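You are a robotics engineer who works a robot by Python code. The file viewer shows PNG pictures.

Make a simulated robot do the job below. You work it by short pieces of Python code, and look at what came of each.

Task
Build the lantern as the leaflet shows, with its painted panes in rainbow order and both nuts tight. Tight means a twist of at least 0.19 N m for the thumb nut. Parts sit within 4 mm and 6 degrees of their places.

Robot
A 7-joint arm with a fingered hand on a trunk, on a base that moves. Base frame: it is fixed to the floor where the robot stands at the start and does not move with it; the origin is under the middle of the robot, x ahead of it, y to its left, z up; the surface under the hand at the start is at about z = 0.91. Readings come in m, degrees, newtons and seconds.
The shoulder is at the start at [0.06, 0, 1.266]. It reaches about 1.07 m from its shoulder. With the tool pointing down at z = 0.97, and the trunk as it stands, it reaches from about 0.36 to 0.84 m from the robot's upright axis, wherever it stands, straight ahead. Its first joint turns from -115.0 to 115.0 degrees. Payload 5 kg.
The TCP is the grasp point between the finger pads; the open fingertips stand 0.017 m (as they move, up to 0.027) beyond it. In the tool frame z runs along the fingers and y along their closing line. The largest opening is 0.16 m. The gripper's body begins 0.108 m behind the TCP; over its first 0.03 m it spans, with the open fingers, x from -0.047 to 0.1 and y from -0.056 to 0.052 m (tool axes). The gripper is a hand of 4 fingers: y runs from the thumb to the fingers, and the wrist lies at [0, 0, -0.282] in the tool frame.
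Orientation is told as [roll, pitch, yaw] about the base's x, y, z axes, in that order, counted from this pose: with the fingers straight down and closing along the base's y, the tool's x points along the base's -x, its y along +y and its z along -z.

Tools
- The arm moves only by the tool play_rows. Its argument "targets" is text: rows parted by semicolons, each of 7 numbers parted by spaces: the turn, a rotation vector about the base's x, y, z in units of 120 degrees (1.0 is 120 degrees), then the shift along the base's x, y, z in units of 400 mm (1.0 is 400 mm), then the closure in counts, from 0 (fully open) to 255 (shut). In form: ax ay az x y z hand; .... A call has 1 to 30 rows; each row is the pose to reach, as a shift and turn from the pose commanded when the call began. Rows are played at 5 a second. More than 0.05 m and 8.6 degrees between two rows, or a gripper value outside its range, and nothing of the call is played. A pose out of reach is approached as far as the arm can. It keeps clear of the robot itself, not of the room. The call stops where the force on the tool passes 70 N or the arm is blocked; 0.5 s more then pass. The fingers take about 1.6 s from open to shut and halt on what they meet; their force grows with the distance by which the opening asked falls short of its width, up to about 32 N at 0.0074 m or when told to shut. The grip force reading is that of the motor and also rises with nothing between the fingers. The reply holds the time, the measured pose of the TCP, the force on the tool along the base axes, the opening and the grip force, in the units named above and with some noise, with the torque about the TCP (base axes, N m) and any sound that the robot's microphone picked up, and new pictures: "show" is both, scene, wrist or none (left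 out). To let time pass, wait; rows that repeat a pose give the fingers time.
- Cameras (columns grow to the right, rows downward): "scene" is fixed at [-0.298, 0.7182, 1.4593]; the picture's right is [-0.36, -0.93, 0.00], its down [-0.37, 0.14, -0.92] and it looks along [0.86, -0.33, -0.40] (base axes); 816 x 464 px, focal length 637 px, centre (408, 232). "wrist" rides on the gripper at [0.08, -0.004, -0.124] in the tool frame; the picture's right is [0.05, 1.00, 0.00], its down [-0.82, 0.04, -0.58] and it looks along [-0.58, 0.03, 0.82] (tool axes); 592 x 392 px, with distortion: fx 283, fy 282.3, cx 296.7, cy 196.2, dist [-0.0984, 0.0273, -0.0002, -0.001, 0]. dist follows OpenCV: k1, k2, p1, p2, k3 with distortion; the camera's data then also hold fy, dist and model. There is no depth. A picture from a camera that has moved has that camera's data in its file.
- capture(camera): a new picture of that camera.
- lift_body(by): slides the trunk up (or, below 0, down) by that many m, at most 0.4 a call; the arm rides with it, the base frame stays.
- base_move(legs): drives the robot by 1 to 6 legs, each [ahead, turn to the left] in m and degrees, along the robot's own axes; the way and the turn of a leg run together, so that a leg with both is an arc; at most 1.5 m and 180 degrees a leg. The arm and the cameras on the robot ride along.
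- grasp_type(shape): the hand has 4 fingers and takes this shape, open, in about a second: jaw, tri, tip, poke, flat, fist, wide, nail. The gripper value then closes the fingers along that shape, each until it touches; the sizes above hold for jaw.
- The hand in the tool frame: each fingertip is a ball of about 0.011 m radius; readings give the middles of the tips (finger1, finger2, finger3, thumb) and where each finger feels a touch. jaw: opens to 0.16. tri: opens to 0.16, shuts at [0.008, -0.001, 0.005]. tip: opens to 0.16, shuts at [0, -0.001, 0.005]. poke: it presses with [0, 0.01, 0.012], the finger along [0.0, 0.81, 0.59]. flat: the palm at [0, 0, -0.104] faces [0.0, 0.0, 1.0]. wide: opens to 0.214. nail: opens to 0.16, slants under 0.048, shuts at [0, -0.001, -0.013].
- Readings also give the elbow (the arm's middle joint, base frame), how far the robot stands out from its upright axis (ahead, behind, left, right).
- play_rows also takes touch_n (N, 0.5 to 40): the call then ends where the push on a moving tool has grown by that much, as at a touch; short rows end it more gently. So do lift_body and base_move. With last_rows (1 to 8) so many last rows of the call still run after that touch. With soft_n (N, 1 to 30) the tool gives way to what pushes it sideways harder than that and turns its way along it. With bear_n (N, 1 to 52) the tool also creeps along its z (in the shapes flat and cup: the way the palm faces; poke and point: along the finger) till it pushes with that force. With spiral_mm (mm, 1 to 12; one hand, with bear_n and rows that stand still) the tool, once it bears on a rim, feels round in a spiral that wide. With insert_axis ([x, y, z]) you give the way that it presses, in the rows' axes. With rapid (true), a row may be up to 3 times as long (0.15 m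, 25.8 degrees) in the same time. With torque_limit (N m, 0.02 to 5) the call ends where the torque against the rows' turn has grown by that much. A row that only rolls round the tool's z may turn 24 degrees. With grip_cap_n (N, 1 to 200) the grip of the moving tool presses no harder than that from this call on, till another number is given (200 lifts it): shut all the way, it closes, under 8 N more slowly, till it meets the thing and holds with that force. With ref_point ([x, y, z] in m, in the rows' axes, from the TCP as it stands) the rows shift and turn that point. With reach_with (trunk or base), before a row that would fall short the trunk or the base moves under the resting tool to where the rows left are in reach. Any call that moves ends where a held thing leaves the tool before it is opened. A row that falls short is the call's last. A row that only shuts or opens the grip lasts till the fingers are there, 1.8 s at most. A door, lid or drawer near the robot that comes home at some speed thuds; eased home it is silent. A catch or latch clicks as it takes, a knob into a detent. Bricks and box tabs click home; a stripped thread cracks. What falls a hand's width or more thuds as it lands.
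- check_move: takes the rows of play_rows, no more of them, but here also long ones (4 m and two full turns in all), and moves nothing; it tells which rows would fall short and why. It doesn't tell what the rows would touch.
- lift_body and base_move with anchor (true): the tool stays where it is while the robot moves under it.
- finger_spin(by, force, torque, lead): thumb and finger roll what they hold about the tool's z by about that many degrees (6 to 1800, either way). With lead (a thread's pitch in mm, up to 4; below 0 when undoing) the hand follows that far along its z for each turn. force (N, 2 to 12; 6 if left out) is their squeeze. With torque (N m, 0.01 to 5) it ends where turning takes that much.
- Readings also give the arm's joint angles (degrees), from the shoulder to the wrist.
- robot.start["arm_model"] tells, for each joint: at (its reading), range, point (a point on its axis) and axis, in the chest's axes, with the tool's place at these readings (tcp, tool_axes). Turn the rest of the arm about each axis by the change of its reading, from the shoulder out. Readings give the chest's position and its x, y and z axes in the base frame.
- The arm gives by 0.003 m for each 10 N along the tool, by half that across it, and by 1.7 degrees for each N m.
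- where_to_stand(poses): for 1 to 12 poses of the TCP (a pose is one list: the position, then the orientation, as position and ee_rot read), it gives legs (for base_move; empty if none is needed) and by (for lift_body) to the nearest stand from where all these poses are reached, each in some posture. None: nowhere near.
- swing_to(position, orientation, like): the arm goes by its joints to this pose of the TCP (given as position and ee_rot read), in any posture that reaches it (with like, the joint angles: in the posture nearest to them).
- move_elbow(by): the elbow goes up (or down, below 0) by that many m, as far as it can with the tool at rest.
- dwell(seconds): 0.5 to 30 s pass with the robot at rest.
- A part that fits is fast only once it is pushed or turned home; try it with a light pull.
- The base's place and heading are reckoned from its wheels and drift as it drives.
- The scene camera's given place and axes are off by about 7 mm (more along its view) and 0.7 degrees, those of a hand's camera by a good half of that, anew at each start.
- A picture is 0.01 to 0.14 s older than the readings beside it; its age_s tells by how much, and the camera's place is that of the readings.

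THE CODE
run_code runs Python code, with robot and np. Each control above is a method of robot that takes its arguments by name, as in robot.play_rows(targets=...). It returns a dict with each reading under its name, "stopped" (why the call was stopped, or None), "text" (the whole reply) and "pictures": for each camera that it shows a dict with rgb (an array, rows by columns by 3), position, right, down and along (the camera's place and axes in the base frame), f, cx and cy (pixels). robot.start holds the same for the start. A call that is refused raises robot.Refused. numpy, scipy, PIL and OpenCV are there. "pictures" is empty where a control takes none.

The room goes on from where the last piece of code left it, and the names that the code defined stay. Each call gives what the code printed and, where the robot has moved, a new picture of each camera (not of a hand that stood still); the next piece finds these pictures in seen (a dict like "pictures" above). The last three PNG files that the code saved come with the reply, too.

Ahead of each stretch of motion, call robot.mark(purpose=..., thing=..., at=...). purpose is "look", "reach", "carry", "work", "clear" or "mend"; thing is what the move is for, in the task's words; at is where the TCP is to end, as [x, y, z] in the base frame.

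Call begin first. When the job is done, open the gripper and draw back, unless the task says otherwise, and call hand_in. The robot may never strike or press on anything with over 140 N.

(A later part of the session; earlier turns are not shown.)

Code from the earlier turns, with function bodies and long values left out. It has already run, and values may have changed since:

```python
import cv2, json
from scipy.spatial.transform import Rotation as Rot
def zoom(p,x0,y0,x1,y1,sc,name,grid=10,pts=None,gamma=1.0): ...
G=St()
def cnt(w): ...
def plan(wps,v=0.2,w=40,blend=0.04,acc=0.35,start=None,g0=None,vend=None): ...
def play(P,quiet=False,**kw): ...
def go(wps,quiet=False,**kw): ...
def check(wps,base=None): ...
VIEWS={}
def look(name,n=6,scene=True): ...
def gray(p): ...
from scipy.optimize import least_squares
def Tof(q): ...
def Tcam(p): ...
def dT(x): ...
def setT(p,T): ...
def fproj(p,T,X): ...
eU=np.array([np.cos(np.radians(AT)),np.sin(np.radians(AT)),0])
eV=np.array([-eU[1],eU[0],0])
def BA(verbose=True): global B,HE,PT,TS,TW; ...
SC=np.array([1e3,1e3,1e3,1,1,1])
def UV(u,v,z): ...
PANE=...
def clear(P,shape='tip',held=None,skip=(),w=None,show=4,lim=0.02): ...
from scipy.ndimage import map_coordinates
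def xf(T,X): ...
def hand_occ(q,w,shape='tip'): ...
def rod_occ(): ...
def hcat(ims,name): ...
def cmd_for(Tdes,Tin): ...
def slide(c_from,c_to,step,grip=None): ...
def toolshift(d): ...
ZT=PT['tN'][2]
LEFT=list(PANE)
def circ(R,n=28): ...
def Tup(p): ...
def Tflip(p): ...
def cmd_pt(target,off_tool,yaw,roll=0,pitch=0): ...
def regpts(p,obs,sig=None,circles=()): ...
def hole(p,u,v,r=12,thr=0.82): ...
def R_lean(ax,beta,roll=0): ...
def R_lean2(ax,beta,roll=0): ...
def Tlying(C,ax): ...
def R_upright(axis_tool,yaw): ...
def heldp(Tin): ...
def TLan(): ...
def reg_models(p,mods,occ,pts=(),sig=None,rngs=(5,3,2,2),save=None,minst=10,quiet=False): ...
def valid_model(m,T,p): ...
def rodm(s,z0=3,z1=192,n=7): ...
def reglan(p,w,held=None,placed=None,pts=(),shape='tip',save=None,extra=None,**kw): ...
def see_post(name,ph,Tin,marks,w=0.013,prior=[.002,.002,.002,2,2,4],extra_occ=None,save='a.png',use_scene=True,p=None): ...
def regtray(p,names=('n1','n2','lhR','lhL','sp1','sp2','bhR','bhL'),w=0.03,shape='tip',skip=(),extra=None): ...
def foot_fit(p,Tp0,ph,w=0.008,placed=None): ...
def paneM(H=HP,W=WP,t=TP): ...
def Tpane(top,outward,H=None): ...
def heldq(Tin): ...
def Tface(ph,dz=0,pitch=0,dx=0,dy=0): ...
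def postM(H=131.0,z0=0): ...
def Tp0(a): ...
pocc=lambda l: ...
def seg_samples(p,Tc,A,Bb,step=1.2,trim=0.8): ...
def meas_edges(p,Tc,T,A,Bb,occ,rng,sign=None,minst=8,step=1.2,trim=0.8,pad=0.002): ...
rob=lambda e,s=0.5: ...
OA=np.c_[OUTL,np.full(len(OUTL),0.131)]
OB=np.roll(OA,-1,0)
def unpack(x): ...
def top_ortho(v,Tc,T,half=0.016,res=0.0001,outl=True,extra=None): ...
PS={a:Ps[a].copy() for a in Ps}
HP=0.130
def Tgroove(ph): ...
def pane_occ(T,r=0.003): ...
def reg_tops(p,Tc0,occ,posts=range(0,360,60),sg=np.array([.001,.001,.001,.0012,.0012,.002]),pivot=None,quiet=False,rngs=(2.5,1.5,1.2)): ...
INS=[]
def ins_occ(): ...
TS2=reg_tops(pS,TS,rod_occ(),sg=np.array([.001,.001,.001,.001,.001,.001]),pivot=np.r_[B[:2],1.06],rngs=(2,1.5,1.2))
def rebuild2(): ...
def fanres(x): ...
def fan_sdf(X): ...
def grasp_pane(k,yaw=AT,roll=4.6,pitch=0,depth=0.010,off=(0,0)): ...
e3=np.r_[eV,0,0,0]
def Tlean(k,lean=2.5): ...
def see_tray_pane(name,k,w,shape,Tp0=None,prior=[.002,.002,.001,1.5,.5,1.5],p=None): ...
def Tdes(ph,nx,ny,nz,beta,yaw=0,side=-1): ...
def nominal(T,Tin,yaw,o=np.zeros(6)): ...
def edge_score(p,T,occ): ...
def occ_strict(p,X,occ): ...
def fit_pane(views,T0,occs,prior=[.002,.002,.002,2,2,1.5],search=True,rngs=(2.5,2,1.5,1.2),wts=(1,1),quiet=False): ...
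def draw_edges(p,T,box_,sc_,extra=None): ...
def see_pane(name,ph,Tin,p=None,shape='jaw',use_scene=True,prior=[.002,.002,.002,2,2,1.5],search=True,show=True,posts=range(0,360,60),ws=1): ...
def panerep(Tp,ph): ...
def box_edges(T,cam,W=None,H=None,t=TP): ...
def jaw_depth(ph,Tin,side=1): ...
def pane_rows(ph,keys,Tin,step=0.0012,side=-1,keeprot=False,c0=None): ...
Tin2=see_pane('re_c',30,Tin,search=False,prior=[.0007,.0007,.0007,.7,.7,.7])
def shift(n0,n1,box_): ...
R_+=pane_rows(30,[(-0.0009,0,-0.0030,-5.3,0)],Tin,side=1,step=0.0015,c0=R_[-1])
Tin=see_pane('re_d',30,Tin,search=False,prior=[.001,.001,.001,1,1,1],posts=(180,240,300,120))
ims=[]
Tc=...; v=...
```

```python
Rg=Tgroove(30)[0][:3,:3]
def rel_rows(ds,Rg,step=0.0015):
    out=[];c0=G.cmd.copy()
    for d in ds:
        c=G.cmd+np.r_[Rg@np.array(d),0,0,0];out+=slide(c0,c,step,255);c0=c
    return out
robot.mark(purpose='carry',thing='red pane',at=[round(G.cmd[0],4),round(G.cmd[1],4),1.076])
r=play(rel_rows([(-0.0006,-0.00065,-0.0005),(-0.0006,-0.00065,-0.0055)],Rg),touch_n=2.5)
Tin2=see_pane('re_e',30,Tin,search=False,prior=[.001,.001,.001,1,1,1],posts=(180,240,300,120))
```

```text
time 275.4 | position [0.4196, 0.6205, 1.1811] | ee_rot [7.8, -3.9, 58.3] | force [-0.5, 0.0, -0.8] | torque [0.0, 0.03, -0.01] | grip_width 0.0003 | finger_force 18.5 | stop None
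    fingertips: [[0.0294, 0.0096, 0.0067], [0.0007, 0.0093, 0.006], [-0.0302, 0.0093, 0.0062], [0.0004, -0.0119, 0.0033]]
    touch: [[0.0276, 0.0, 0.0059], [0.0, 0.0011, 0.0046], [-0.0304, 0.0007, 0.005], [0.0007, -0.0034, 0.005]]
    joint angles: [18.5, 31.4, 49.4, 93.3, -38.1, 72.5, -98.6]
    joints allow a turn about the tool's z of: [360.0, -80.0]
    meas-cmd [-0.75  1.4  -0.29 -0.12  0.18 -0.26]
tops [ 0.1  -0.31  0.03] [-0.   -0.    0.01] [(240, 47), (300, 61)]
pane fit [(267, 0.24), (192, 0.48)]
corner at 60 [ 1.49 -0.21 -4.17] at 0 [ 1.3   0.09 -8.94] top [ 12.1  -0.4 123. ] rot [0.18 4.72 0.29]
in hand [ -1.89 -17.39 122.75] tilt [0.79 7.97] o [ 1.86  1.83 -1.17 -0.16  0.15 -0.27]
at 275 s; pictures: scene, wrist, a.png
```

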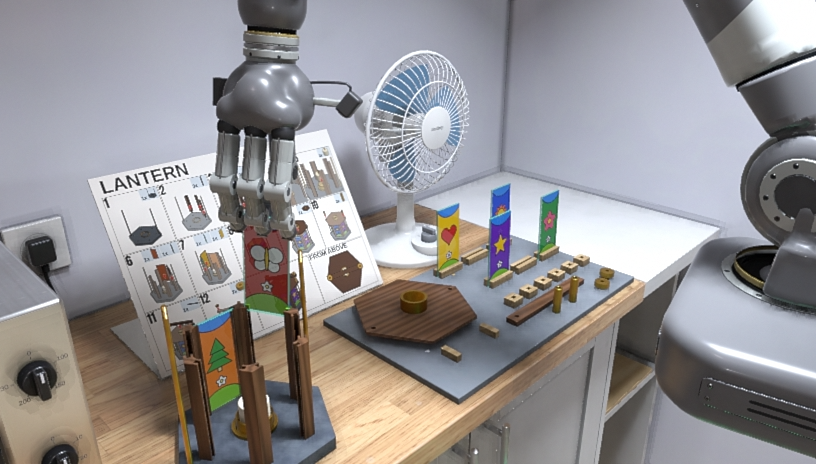

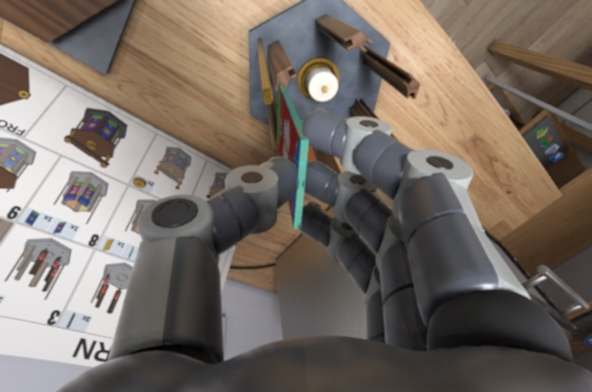

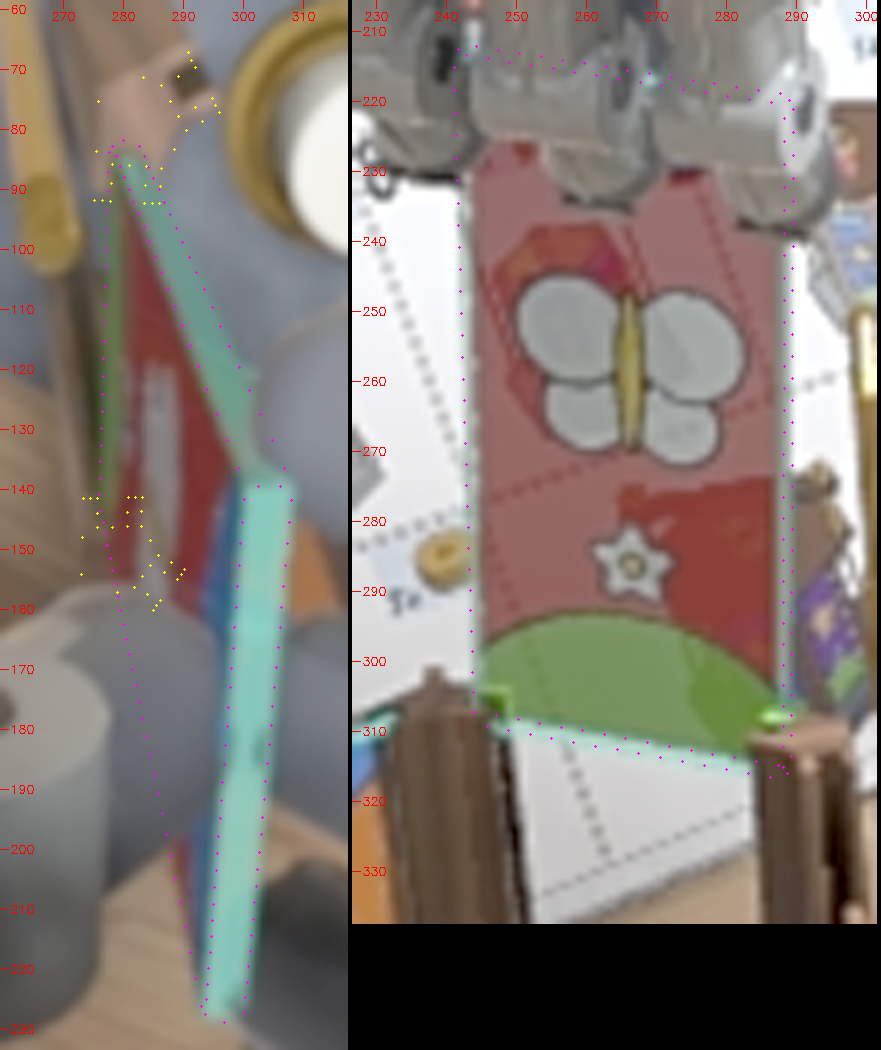

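```python
Tin=Tin2
def finish_jaw(ph,Tin,side=1,xc=0.0003):
    zd=jaw_depth(ph,Tin)+0.0025
    R_=pane_rows(ph,[(-0.0005,0,-0.015,-1.5,0),(0,0,-0.024,0,0)],Tin,step=0.005,side=side)
    cend=cmd_for(Tdes(ph,0,0,zd,0,side=side),Tin)
    R_+=slide(R_[-1],cend,0.006,255);print(len(R_),cend.round(4))
    return play(R_,touch_n=4)
r=finish_jaw(30,Tin)
p=look('re_s',8);wv=reglan(p,0.004,heldq(Tin),shape='jaw',extra=np.vstack(ins_occ()));panerep(Tof(G.true)@Tin,30)
if not r['stopped']:
    robot.mark(purpose='clear',thing='red pane',at=(G.cmd[:3]+[0,0,0.1]).round(4).tolist())
    r=play([list(G.cmd)+[cnt(0.014)]]);print([l for l in r['text'].split('\n') if 'sound' in l or 'hear' in l])
    p=look('re_r',8)
    hcat([zoom(p['S'],160,280,340,464,5,None,10,gamma=0.8)],'s.png')
```

```text
21 [ 0.4269  0.6286  1.0811  8.1616  0.6378 58.2578]
time 280.6 | position [0.4278, 0.6296, 1.0807] | ee_rot [7.9, 0.8, 58.3] | force [0.3, -0.4, -0.9] | torque [0.05, -0.02, -0.02] | grip_width 0.0003 | finger_force 18.2 | stop None
    fingertips: [[0.0294, 0.009, 0.0062], [0.0007, 0.0093, 0.006], [-0.0297, 0.0096, 0.0059], [0.0004, -0.0119, 0.0033]]
    touch: [[0.0287, 0.001, 0.0049], [0.0001, 0.0005, 0.0048], [-0.0306, 0.0016, 0.0047], [0.0002, -0.0033, 0.0056]]
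    joint angles: [12.6, 42.2, 43.7, 91.5, -42.1, 68.2, -94.7]
    joints allow a turn about the tool's z of: [360.0, -90.0]
    meas-cmd [ 0.85  0.96 -0.35 -0.26  0.16  0.04]
reg [-1.33 -0.17  0.57] [ 0.04 -0.02  0.03] sd [0.28 0.18 0.56] [(91, 0.02, 0.07), (76, -0.39, 0.4)] []
corner at 60 [-6.0000e-02 -1.5000e-01 -1.0711e+02] at 0 [-6.0000e-02  1.4000e-01 -1.0711e+02] top [-0.  -0.3 22.9] rot [0.14 0.01 0.29]
time 281.9 | position [0.428, 0.6298, 1.0806] | ee_rot [8.0, 0.8, 58.3] | force [1.0, 0.3, -0.4] | torque [0.03, -0.04, -0.02] | grip_width 0.0128 | finger_force 0.1 | stop None
    mean force: [0.04, 0.06, -0.34]
    fingertips: [[0.0298, 0.0168, 0.006], [0.0002, 0.0165, 0.0059], [-0.0301, 0.0169, 0.0057], [0.0008, -0.0206, 0.0048]]
    joint angles: [12.6, 42.2, 43.7, 91.5, -42.1, 68.2, -94.7]
    joints allow a turn about the tool's z of: [360.0, -90.0]
    meas-cmd [ 1.05  1.16 -0.45 -0.16  0.16  0.04]
[]
at 282 s; pictures: scene, wrist, s.png
```

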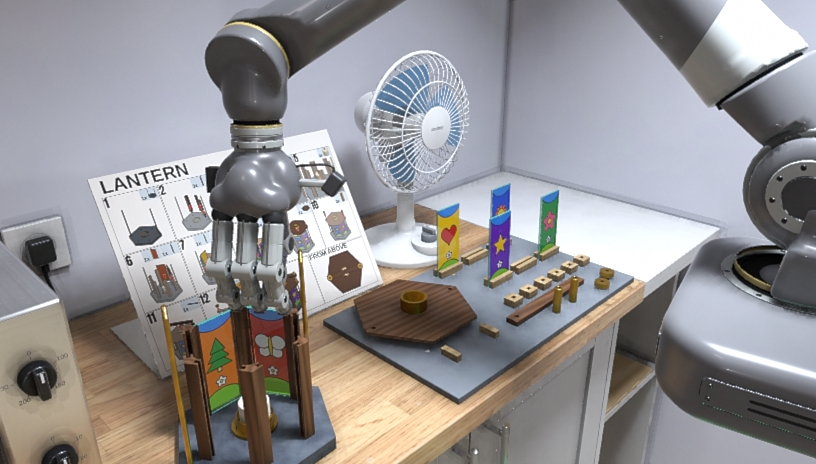

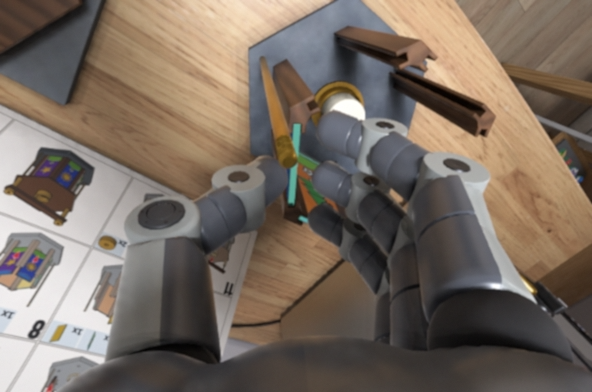

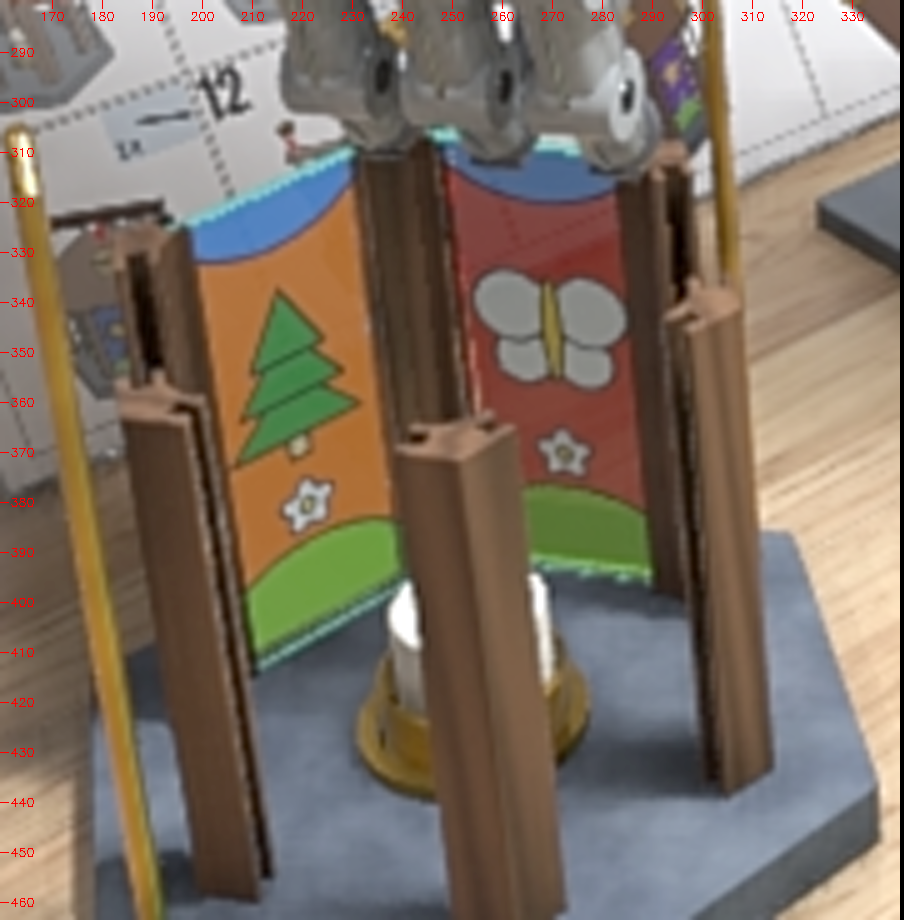

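```python
INS.append('red');rebuild2()
def reach_back(k,off,w=0.024,via=None,zup=1.18):
    g=grasp_pane(k,depth=0.0085);g[:3]-=off
    a=G.cmd.copy();up=a.copy();up[2]=zup
    wps=[list(up)+[cnt(0.02)]]+via+[list(g-0.03*e3+[0,0,0.085,0,0,0])+[cnt(w)],list(g+[0,0,0.036,0,0,0])+[cnt(w)],list(g)+[cnt(w)]]
    P=plan(wps,v=0.22,w=41,blend=[0.03]+[0.1]*len(via)+[0.04,0.012],acc=0.27)
    Pt=P.copy();Pt[-5:,:3]+=off;clear(Pt,'jaw',show=10,lim=0.03);check(wps);print(len(P));return g,P
g,P=reach_back('yellow',np.array([0.0008,-0.002,-0.0012]),via=[list(UV(0.2,0.66,1.19))+[6,0,0,cnt(0.024)]])
```

```text
clear(23 rows): ['f3-fan 6.7@20', 'f2-fan 6.7@20', 'f1-fan 6.7@20', 'thumb-yellow 9.8@21', 'f1-p0 11.0@0', 'f2-yellow 11.2@21', 'f1-yellow 11.2@21', 'f3-yellow 11.2@21', 'f3-p60 12.2@0', 'thumb-in_red 12.5@0']
every row is in reach
fingertips at the last pose, as now bent (base frame): [[0.696, 0.299, 1.045], [0.708, 0.271, 1.044], [0.721, 0.244, 1.045], [0.674, 0.256, 1.045]]
23
at 282 s; pictures: scene, wrist
```

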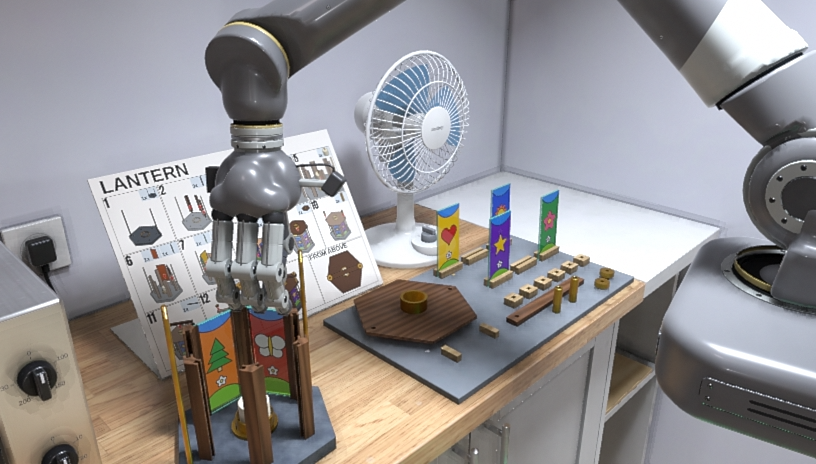

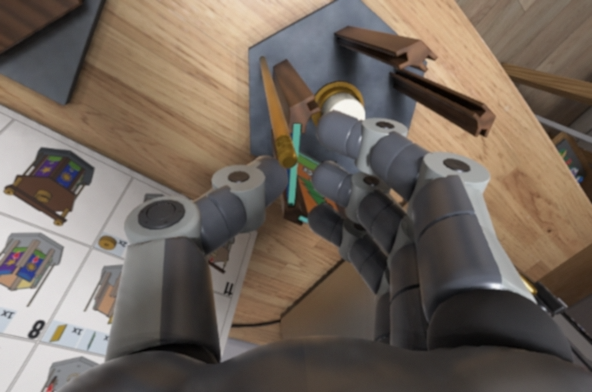

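```python
P[-6:,:3]-=0.001*eV
robot.mark(purpose='reach',thing='yellow pane',at=g[:3].round(4).tolist())
r=play(P)
def see_tray_pane(name,k,w,shape,p=None):
    p=look(name,10) if p is None else p
    wv=regtray(p,w=w,shape=shape);oc=hand_occ(p['true'],w,shape)
    oc=np.vstack([oc,[np.r_[(PANE[k]+eU*s-0.004*eV)[:2],ZT+0.004,0.009] for s in np.linspace(-0.03,0.03,9)]])
    Tp=fit_pane([wv],Tlean(k,2.3),[oc],[.002,.002,.001,1,.5,1.5])
    Ti=np.linalg.inv(Tof(p['true']))@Tp;print('top in tool',(xf(Ti,np.array([0,0,HP]))*1e3).round(1),'tilt',np.degrees(Ti[:2,2]).round(2),'yaw',np.degrees(Ti[1,0]).round(2),'moved',((xf(Tp,np.array([0,0,HP]))-PANE[k])*1e3).round(1),'lean',round(np.degrees(Tp[:3,2]@eV),2))
    print('map top in tool',(xf(np.linalg.inv(Tof(p['true'])),PANE[k])*1e3).round(1))
    hcat([draw_edges(wv,Tp,(250,60,350,250),5)],'a.png');return Tp,Ti
Tp,Ti=see_tray_pane('ye_at','yellow',0.024,'jaw')
```

```text
time 287.0 | position [0.6918, 0.2638, 1.0492] | ee_rot [4.4, 0.1, -65.7] | force [1.5, 0.9, 0.0] | torque [-0.03, -0.02, 0.01] | grip_width 0.0216 | finger_force 0.0 | stop None
    fingertips: [[0.0296, 0.0214, 0.007], [0.0003, 0.0226, 0.0071], [-0.0299, 0.0222, 0.0057], [0.0006, -0.0235, 0.0035]]
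    joint angles: [35.2, 35.0, 15.0, 97.4, -24.8, 52.2, -17.2]
    joints allow a turn about the tool's z of: [300.0, -170.0]
    meas-cmd [ 0.79  0.09 -0.83 -0.2   0.1  -0.03]
reg [-0.17  0.78 -0.21] [-0.    0.03 -0.03] {'n1': (0.2, 0.2), 'lhR': (0.0, 0.2), 'sp1': (0.0, -0.2), 'sp2': (0.1, -0.0), 'bhL': (-0.3, -0.1)}
o [ 1.55  0.25 -0.57 -0.2   0.13  0.  ]
pane fit [(250, 0.11)]
top in tool [-1.7 -0.8 -3.8] tilt [0.27 6.3 ] yaw 0.47 moved [0.3 0.1 0.9] lean 1.91
map top in tool [-1.7 -1.2 -2.9]
at 287 s; pictures: scene, wrist, a.png
```

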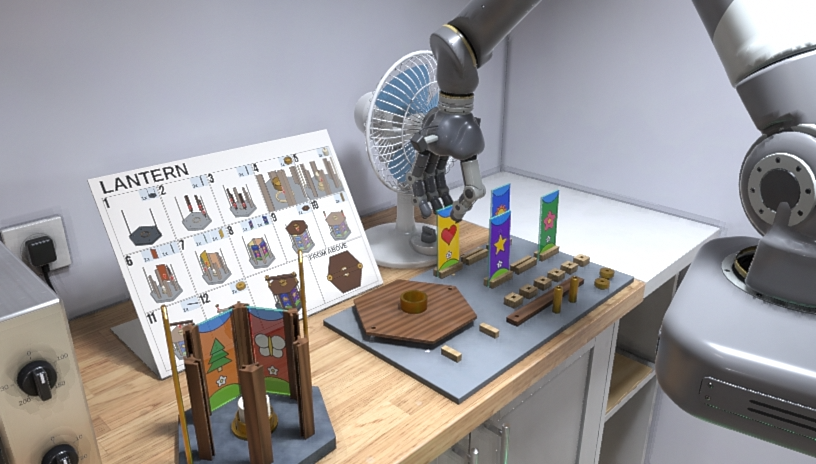

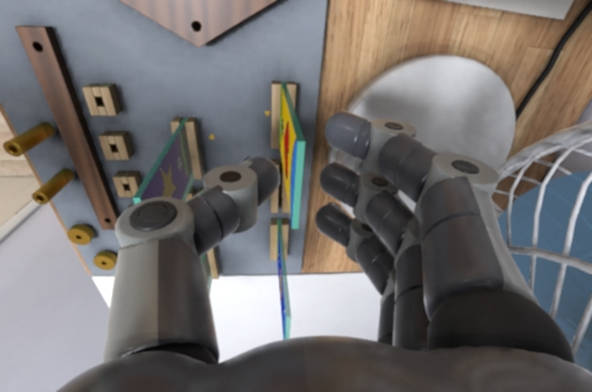

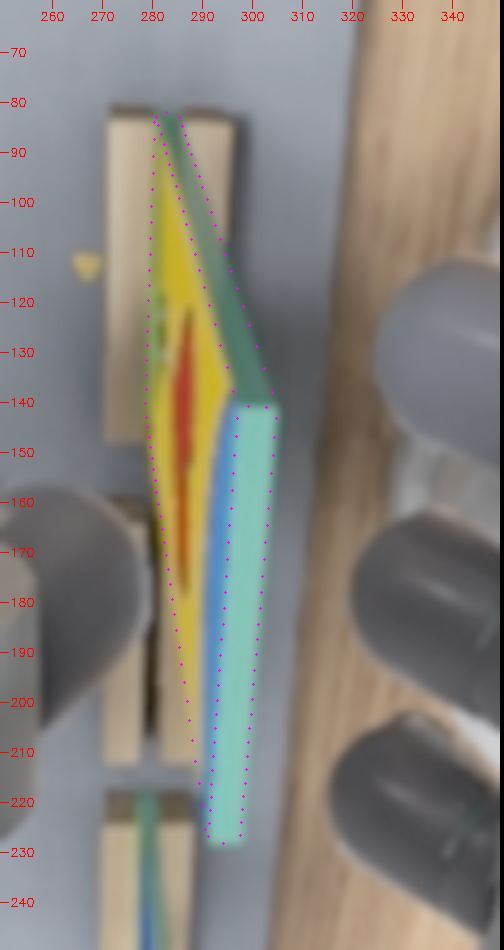

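```python
c=toolshift([-0.0012,-0.0003,0.0008])
r=play([list(c)+[G.grip],list(c)+[255]],grip_cap_n=18)
def TinJ_(tilt,top):
    T=np.eye(4);T[:3,:3]=Rot.from_euler('x',tilt,degrees=True).as_matrix()@np.diag([1,-1,-1]);T[:3,3]=np.array(top)-T[:3,2]*HP;return T
Tin=TinJ_(7.0,[0,0.0005,-0.0062]);LEFT.remove('yellow');rebuild2()
ce=nominal(Tdes(150,0.0013,0,0.006,-4,side=1),Tin,-182,np.array([0.001,0,-0.001,0,0,0]));print(ce.round(4))
a=G.cmd.copy()
wps=[list(a+[0,0,0.028,0,0,0]),list(a-0.032*e3+[0,0,0.075,0,0,0]),list(UV(0.05,0.70,1.20))+[5,0,-85],list(UV(0.40,0.70,1.228))+[7,-4,-172],list(ce+0.012*e3+[0,0,0.028,0,0,0]),list(ce)]
P=plan(wps,v=0.2,w=41,blend=[0.012,0.025,0.05,0.06,0.018],acc=0.3)
clear(P,'jaw',held=heldq(Tin),w=0.003,show=12,lim=0.04);check(wps);print(len(P))
cf=nominal(Tdes(150,0,0,-0.107,0,side=1),Tin,-182);clear([np.r_[ce,255],np.r_[cf,cnt(0.014)]],'jaw',show=12,lim=0.04)
```

```text
time 288.5 | position [0.692, 0.2625, 1.0492] | ee_rot [4.4, 0.1, -65.7] | force [-0.6, 0.1, 0.4] | torque [0.0, 0.01, -0.04] | grip_width 0.0 | finger_force 18.3 | stop None
    fingertips: [[0.0301, 0.0091, 0.007], [0.0002, 0.0087, 0.005], [-0.0299, 0.0104, 0.0052], [-0.0004, -0.0144, 0.0033]]
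    touch: [[0.029, 0.0003, 0.0058], [0.0, 0.0007, 0.0053], [-0.0295, 0.001, 0.0057], [0.0006, -0.004, 0.0049]]
    joint angles: [35.4, 35.0, 15.0, 97.3, -24.7, 52.2, -17.4]
    joints allow a turn about the tool's z of: [300.0, -170.0]
    meas-cmd [ 0.71 -0.02 -0.01 -0.2   0.1  -0.03]
[   0.3862    0.7249    1.1957    7.       -4.     -182.876 ]
clear(22 rows): ['held-p120 6.2@21', 'held-p180 9.4@21', 'held-counter 9.9@0', 'f2-fan 11.4@0', 'f1-fan 11.4@0', 'f3-fan 11.4@0', 'held-in_orange 14.9@21', 'held-rod180 15.3@21', 'body-fan 33.7@0', 'thumb-violet 37.0@0', 'held-rod0 37.8@15', 'held-p60 37.8@17']
every row is in reach
fingertips at the last pose, as now bent (base frame): [[0.416, 0.714, 1.188], [0.386, 0.715, 1.191], [0.356, 0.716, 1.193], [0.387, 0.739, 1.19]]
22
clear(2 rows): ['f3-p180 5.2@1', 'f1-p120 5.6@1', 'f1-in_orange 8.0@1', 'thumb-p120 17.7@1', 'thumb-p180 17.9@1', 'f2-p180 18.4@1', 'f2-p120 18.6@1', 'f3-rod180 21.1@0', 'thumb-rod180 29.7@1', 'f2-in_orange 30.7@1', 'f3-p240 32.6@1', 'f1-p60 32.7@1']
at 288 s; pictures: scene, wrist
```

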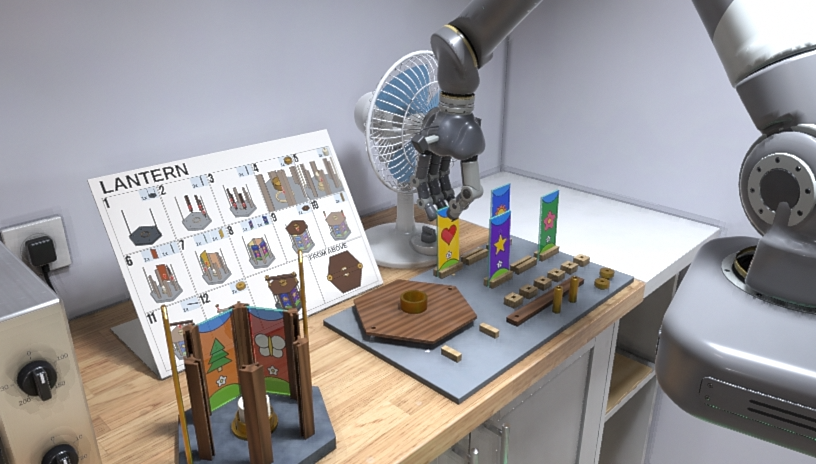

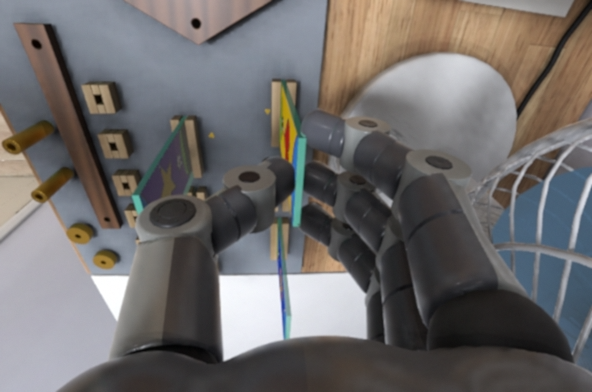

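```python
robot.mark(purpose='carry',thing='yellow pane',at=cf[:3].round(4).tolist())
r=play(P)
Tin=see_pane('ye_a',150,Tin)
def post_shift(v,a,Tin=None,occ=None,shape='jaw'):
    Tc=Tof(v['true'])@HE;x=np.zeros(3);sg=np.array([.001,.001,.04])
    oc=np.vstack([hand_occ(v['true'],0.004,shape),rod_occ()]+([pane_occ(Tof(v['true'])@Tin)] if Tin is not None else []))
    Tx=lambda x:PS[a]@dT(np.r_[x[:2],0,0,0,x[2]])
    for rng in(2,1.5,1.2):
        m=meas_edges(v,Tc,Tx(x),OA,OB,oc,rng,pad=0.0005)
        if m is None or len(m[0])<8: print(a,'not seen');return PS[a]
        s=least_squares(lambda x:np.r_[x/sg,rob(((fproj(v,Tc,xf(Tx(x),m[0]))-m[1])*m[2]).sum(1))*m[3]/0.7],x,x_scale=sg);x=s.x
    print(a,len(m[0]),(x*[1e3,1e3,57.3]).round(2));return Tx(x)
for a_ in range(0,360,60): post_shift(VIEWS['ye_a'],a_,Tin)
```

```text
time 293.5 | position [0.3866, 0.7236, 1.1948] | ee_rot [6.9, -3.9, 177.2] | force [0.6, -0.8, -0.4] | torque [0.02, 0.0, 0.01] | grip_width 0.0 | finger_force 17.6 | stop None
    fingertips: [[0.03, 0.0078, 0.0058], [0.0002, 0.0087, 0.005], [-0.0299, 0.0104, 0.0052], [-0.0002, -0.013, 0.0037]]
    touch: [[0.0284, -0.0001, 0.0052], [-0.0001, 0.0009, 0.0059], [-0.0285, 0.0016, 0.0048], [0.0004, -0.0024, 0.0047]]
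    joint angles: [-25.4, 44.1, 6.5, 57.3, -36.2, 104.7, 126.7]
    joints allow a turn about the tool's z of: [50.0, -310.0]
    meas-cmd [ 0.44 -1.27 -0.92 -0.1   0.1   0.08]
tops [-0.94 -0.76 -1.06] [-0.    0.02 -0.  ] [(0, 47), (60, 59), (120, 47), (180, 11)]
pane fit [(274, 0.29), (232, 0.3)]
corner at 180 [ 0.24 -1.3   9.02] at 120 [0.11 0.53 5.57] top [  7.9  -0.4 137.1] rot [0.05 3.41 1.82]
in hand [  2.49 -15.27 122.23] tilt [-0.49  6.87] o [-0.37 -0.55 -2.15 -0.11  0.1   0.07]
0 47 [-0.17  0.15 -0.09]
60 59 [ 0.1  -0.07  0.28]
120 45 [-0.32 -0.16  0.58]
180 15 [0.47 0.36 0.59]
240 not seen
300 not seen
at 294 s; pictures: scene, wrist, a.png
```

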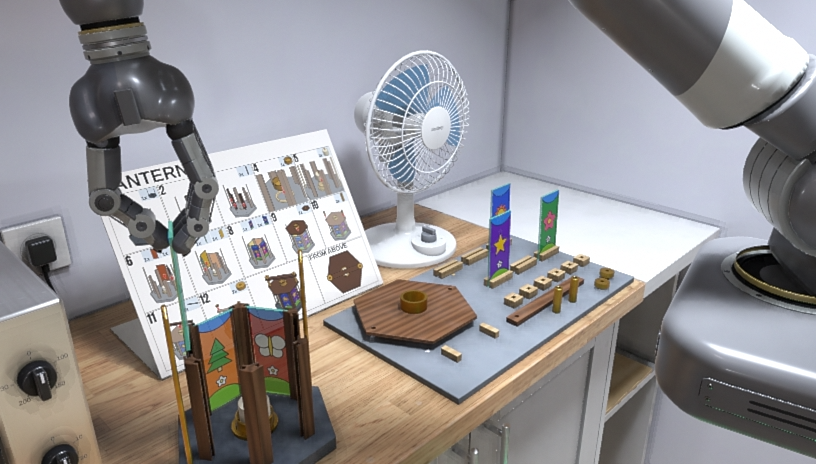

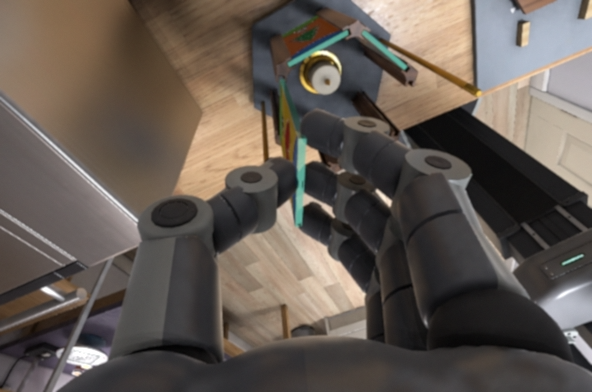

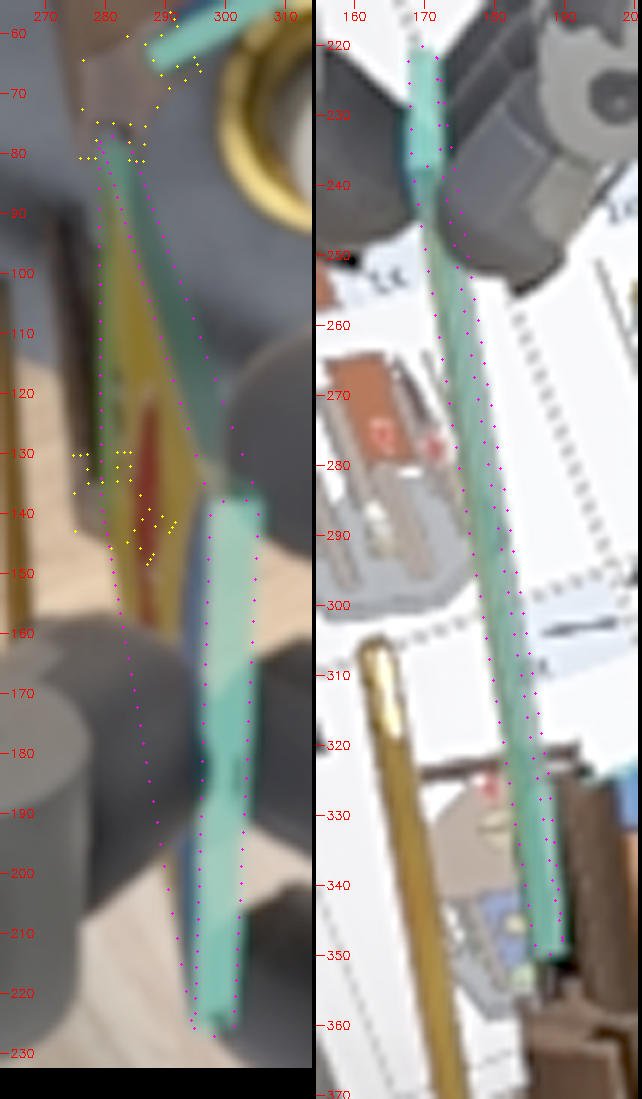

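```python
c=cmd_for(Tdes(150,0.0014,0,0.0020,-4,side=1),Tin);print(((c-G.cmd)*SC).round(2))
r=go([c],v=0.05,w=10)
Tin=see_pane('ye_b',150,Tin,search=False,prior=[.0007,.0007,.0007,.7,.7,.7],posts=(0,60,120))
def corner_zoom(name,ph,Tin,a,which='S',half=11,sc_=24):
    v=VIEWS[name];cam=setT(v['S'],TS2) if which=='S' else setT(v,Tof(v['true'])@HE);Tc=Tcam(cam);Tp=Tof(v['true'])@Tin
    s=-1 if (a-ph)%360==30 else 1
    uv=fproj(cam,Tc,xf(Tgroove(ph)[0],np.array([s*0.028,0,0.002])))[0]
    ex=np.vstack([fproj(cam,Tc,xf(PS[a%360],OA+(OB-OA)*t)) for t in(0,.25,.5,.75)])
    return draw_edges(cam,Tp,(int(uv[0]-half),int(uv[1]-half),int(uv[0]+half),int(uv[1]+half)),sc_,ex)
hcat([corner_zoom('ye_b',150,Tin,180,'S'),corner_zoom('ye_b',150,Tin,120,'W'),corner_zoom('ye_b',150,Tin,180,'W')],'b.png')
```

```text
[-0.23  0.44 -3.34  0.13 -0.59 -1.82]
time 294.4 | position [0.3844, 0.7256, 1.1939] | ee_rot [7.2, -4.5, 175.3] | force [-0.2, -0.3, -1.3] | torque [0.01, -0.03, 0.0] | grip_width 0.0 | finger_force 17.8 | stop None
    fingertips: [[0.03, 0.0078, 0.0058], [0.0002, 0.0087, 0.005], [-0.0299, 0.0104, 0.0052], [-0.0002, -0.013, 0.0037]]
    touch: [[0.0284, 0.0005, 0.005], [0.0, 0.0011, 0.0052], [-0.0293, 0.0022, 0.005], [0.0002, -0.0026, 0.0051]]
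    joint angles: [-25.5, 45.1, 6.2, 56.0, -35.9, 105.8, 127.7]
    joints allow a turn about the tool's z of: [50.0, -310.0]
    meas-cmd [-1.53  0.28  1.52  0.07  0.09 -0.  ]
tops [-0.66 -0.26 -0.62] [ 0.    0.01 -0.07] [(0, 47), (60, 61), (120, 45)]
pane fit [(261, 0.33), (232, 0.27)]
corner at 180 [-2.73  2.21  7.12] at 120 [-2.89  1.89  2.89] top [  6.7   2.5 134.7] rot [-0.22  4.18 -0.31]
in hand [  1.56 -15.05 123.39] tilt [-0.31  6.81] o [-0.69  2.15 -0.11  0.04  0.11 -0.07]
at 294 s; pictures: scene, wrist, a.png, b.png
```

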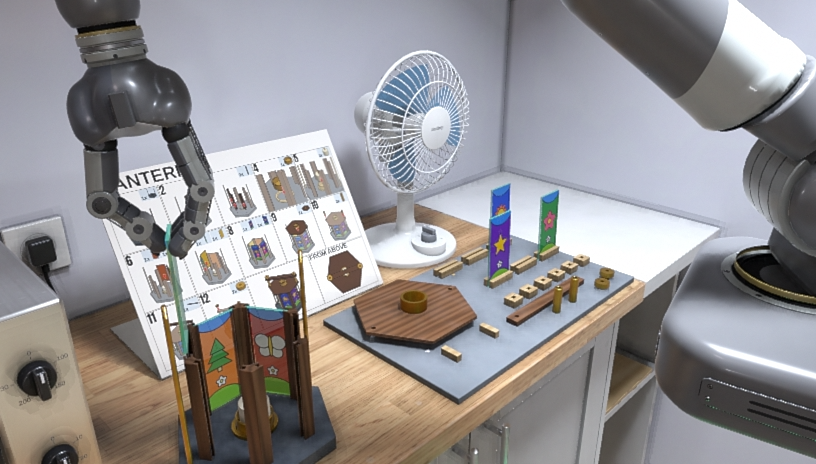

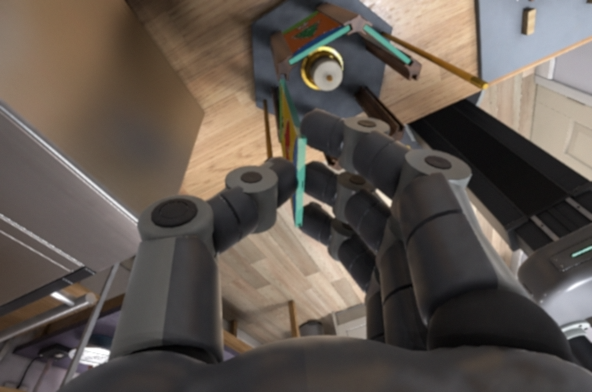

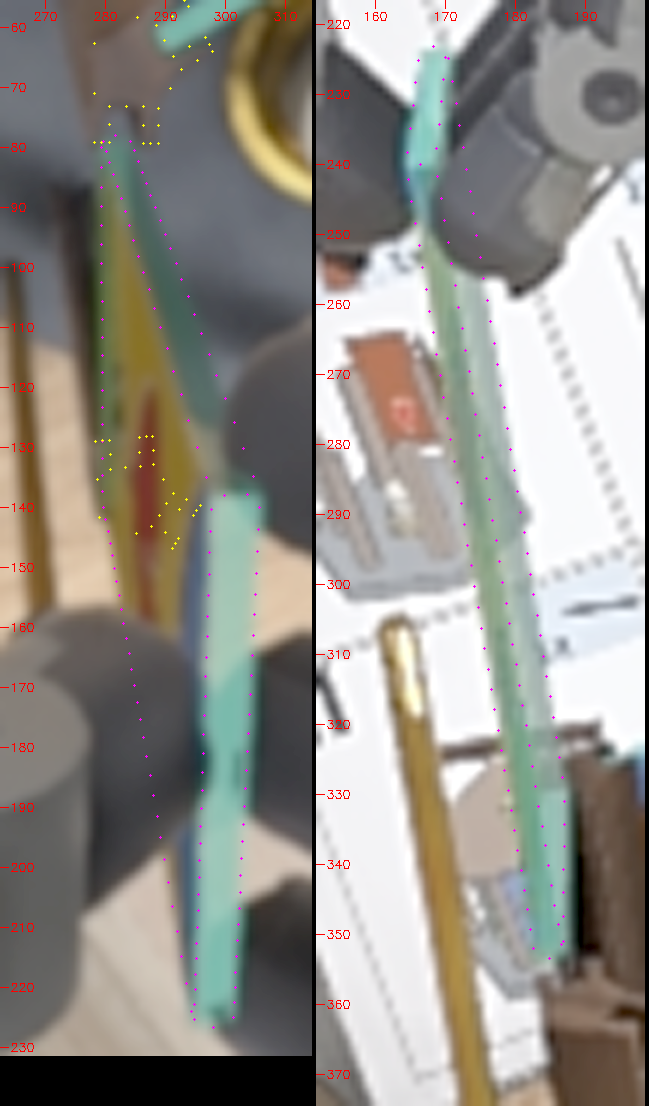

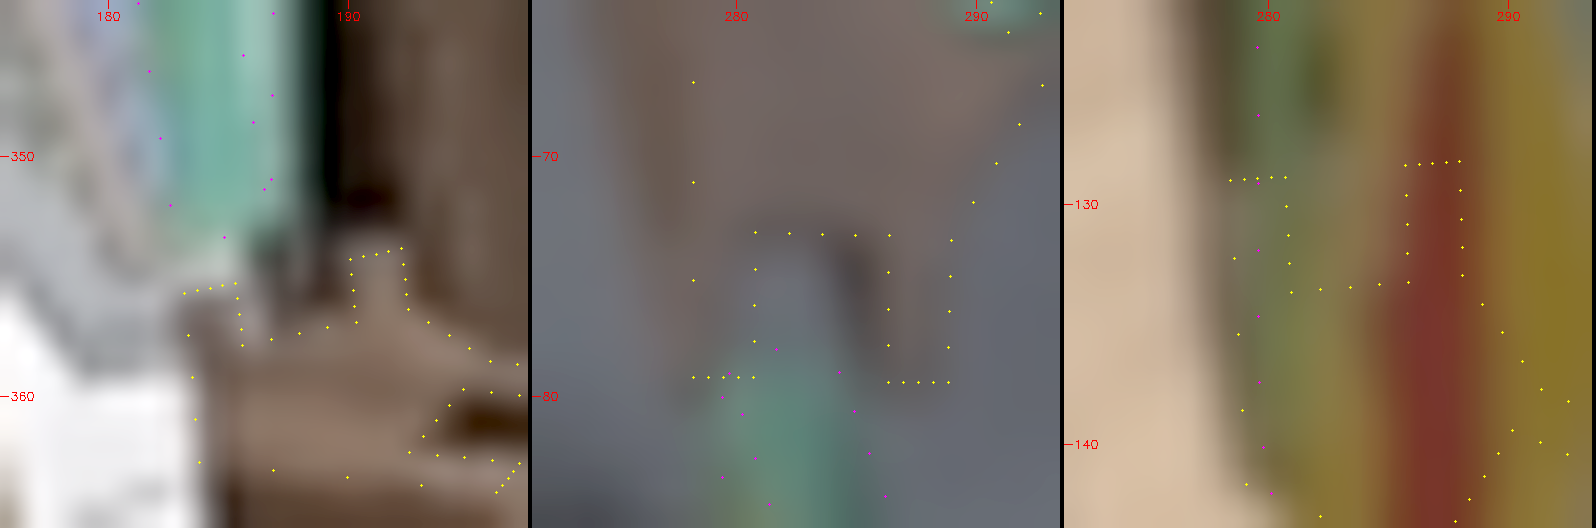

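```python
Rg=Tgroove(150)[0][:3,:3]
r=play(rel_rows([(0.0014,-0.0016,-0.0005)],Rg,step=0.0012))
Tin=see_pane('ye_c',150,Tin,search=False,prior=[.0005,.0005,.0005,.5,.5,.5],posts=(0,60,120),show=False)
hcat([corner_zoom('ye_c',150,Tin,180,'S'),corner_zoom('ye_c',150,Tin,120,'W'),corner_zoom('ye_c',150,Tin,180,'W')],'b.png')
```

```text
time 295.1 | position [0.3873, 0.7252, 1.192] | ee_rot [7.2, -4.5, 175.3] | force [0.2, -0.7, -0.4] | torque [-0.04, -0.03, 0.03] | grip_width 0.0 | finger_force 17.9 | stop None
    fingertips: [[0.03, 0.0078, 0.0058], [0.0002, 0.0087, 0.005], [-0.0299, 0.0104, 0.0052], [-0.0002, -0.013, 0.0037]]
    touch: [[0.0289, -0.0003, 0.0052], [-0.0001, 0.0009, 0.0054], [-0.0288, 0.0024, 0.005], [-0.0001, -0.0028, 0.0046]]
    joint angles: [-25.2, 44.9, 6.2, 56.4, -35.7, 105.4, 127.7]
    joints allow a turn about the tool's z of: [50.0, -310.0]
    meas-cmd [ 0.05  1.55  0.12  0.07  0.09 -0.  ]
tops [-0.7 -0.4 -0.6] [-0.    0.01 -0.08] [(0, 47), (60, 61), (120, 38)]
pane fit [(270, 0.34), (229, 0.26)]
corner at 180 [-0.9   0.06  5.63] at 120 [-1.06 -0.32  1.35] top [  8.6   0.4 133.1] rot [-0.24  4.24 -0.37]
in hand [  1.4  -15.05 123.55] tilt [-0.27  6.81] o [-0.08  1.61 -0.99  0.06  0.09 -0.09]
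at 295 s; pictures: scene, wrist, b.png
```

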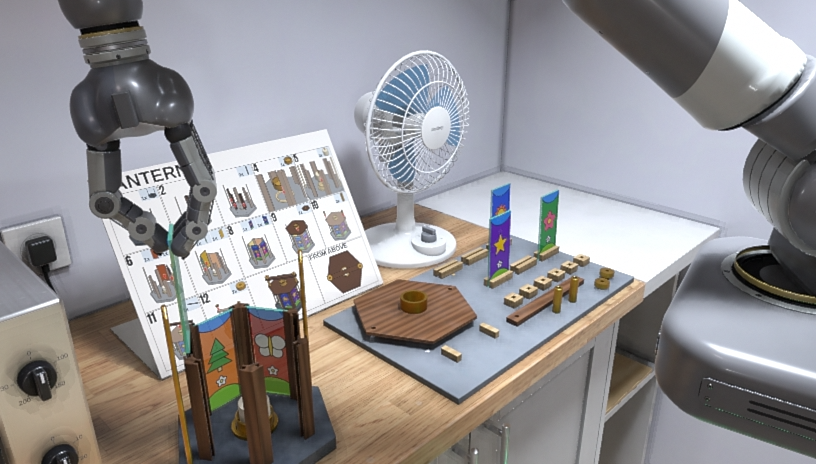

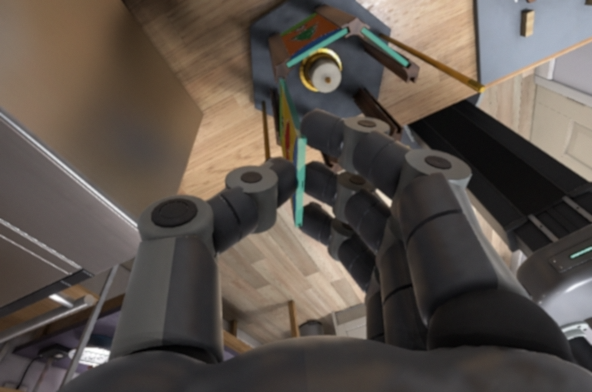

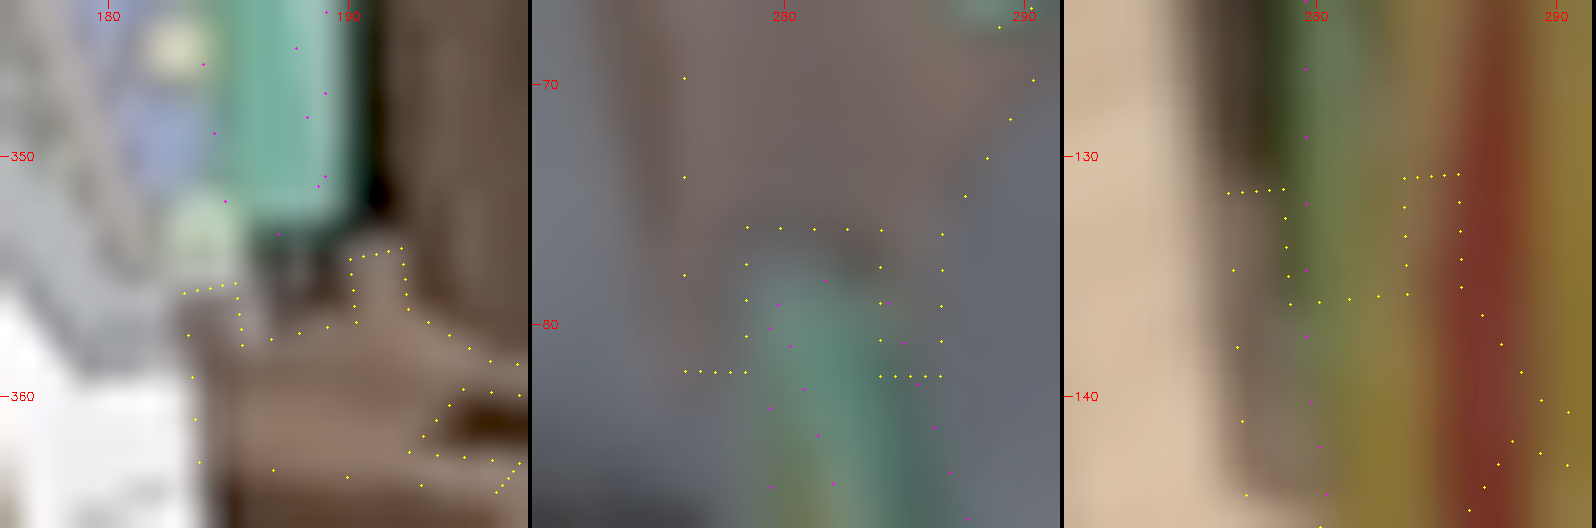

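```python
r=play(rel_rows([(0,0.0001,-0.0033),(0.0021,0.0001,-0.0040),(0.0021,0.0001,-0.0098)],Rg),touch_n=2.5)
Tin2=see_pane('ye_d',150,Tin,search=False,prior=[.001,.001,.0007,.8,.8,.8],posts=(0,60))
hcat([corner_zoom('ye_d',150,Tin2,180,'S'),corner_zoom('ye_d',150,Tin2,120,'W'),corner_zoom('ye_d',150,Tin2,180,'W')],'b.png')
```

```text
time 297.4 | position [0.3902, 0.7252, 1.1821] | ee_rot [7.0, -4.6, 175.4] | force [1.4, -0.5, -0.1] | torque [0.0, 0.02, -0.02] | grip_width 0.0 | finger_force 18.3 | stop None
    fingertips: [[0.03, 0.0078, 0.0058], [0.0002, 0.0087, 0.005], [-0.0299, 0.0104, 0.0052], [-0.0002, -0.013, 0.0037]]
    touch: [[0.0291, -0.0001, 0.0053], [-0.0006, 0.0013, 0.0051], [-0.0289, 0.0023, 0.0054], [-0.0004, -0.0027, 0.0056]]
    joint angles: [-23.9, 45.5, 8.3, 57.2, -36.5, 103.8, 129.0]
    joints allow a turn about the tool's z of: [50.0, -310.0]
    meas-cmd [ 0.85  1.56  0.02 -0.13 -0.01  0.1 ]
tops [-1.63 -0.8  -1.12] [0.01 0.02 0.03] [(0, 47), (60, 62)]
pane fit [(257, 0.33), (229, 0.41)]
corner at 180 [ 2.09  1.2  -2.72] at 120 [ 1.93  1.03 -7.01] top [ 11.6   0.2 124.8] rot [ 0.39  4.25 -0.18]
in hand [  2.15 -16.2  121.74] tilt [-0.28  7.27] o [-0.06  1.06 -1.13 -0.11  0.06  0.07]
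at 297 s; pictures: scene, wrist, a.png, b.png
```

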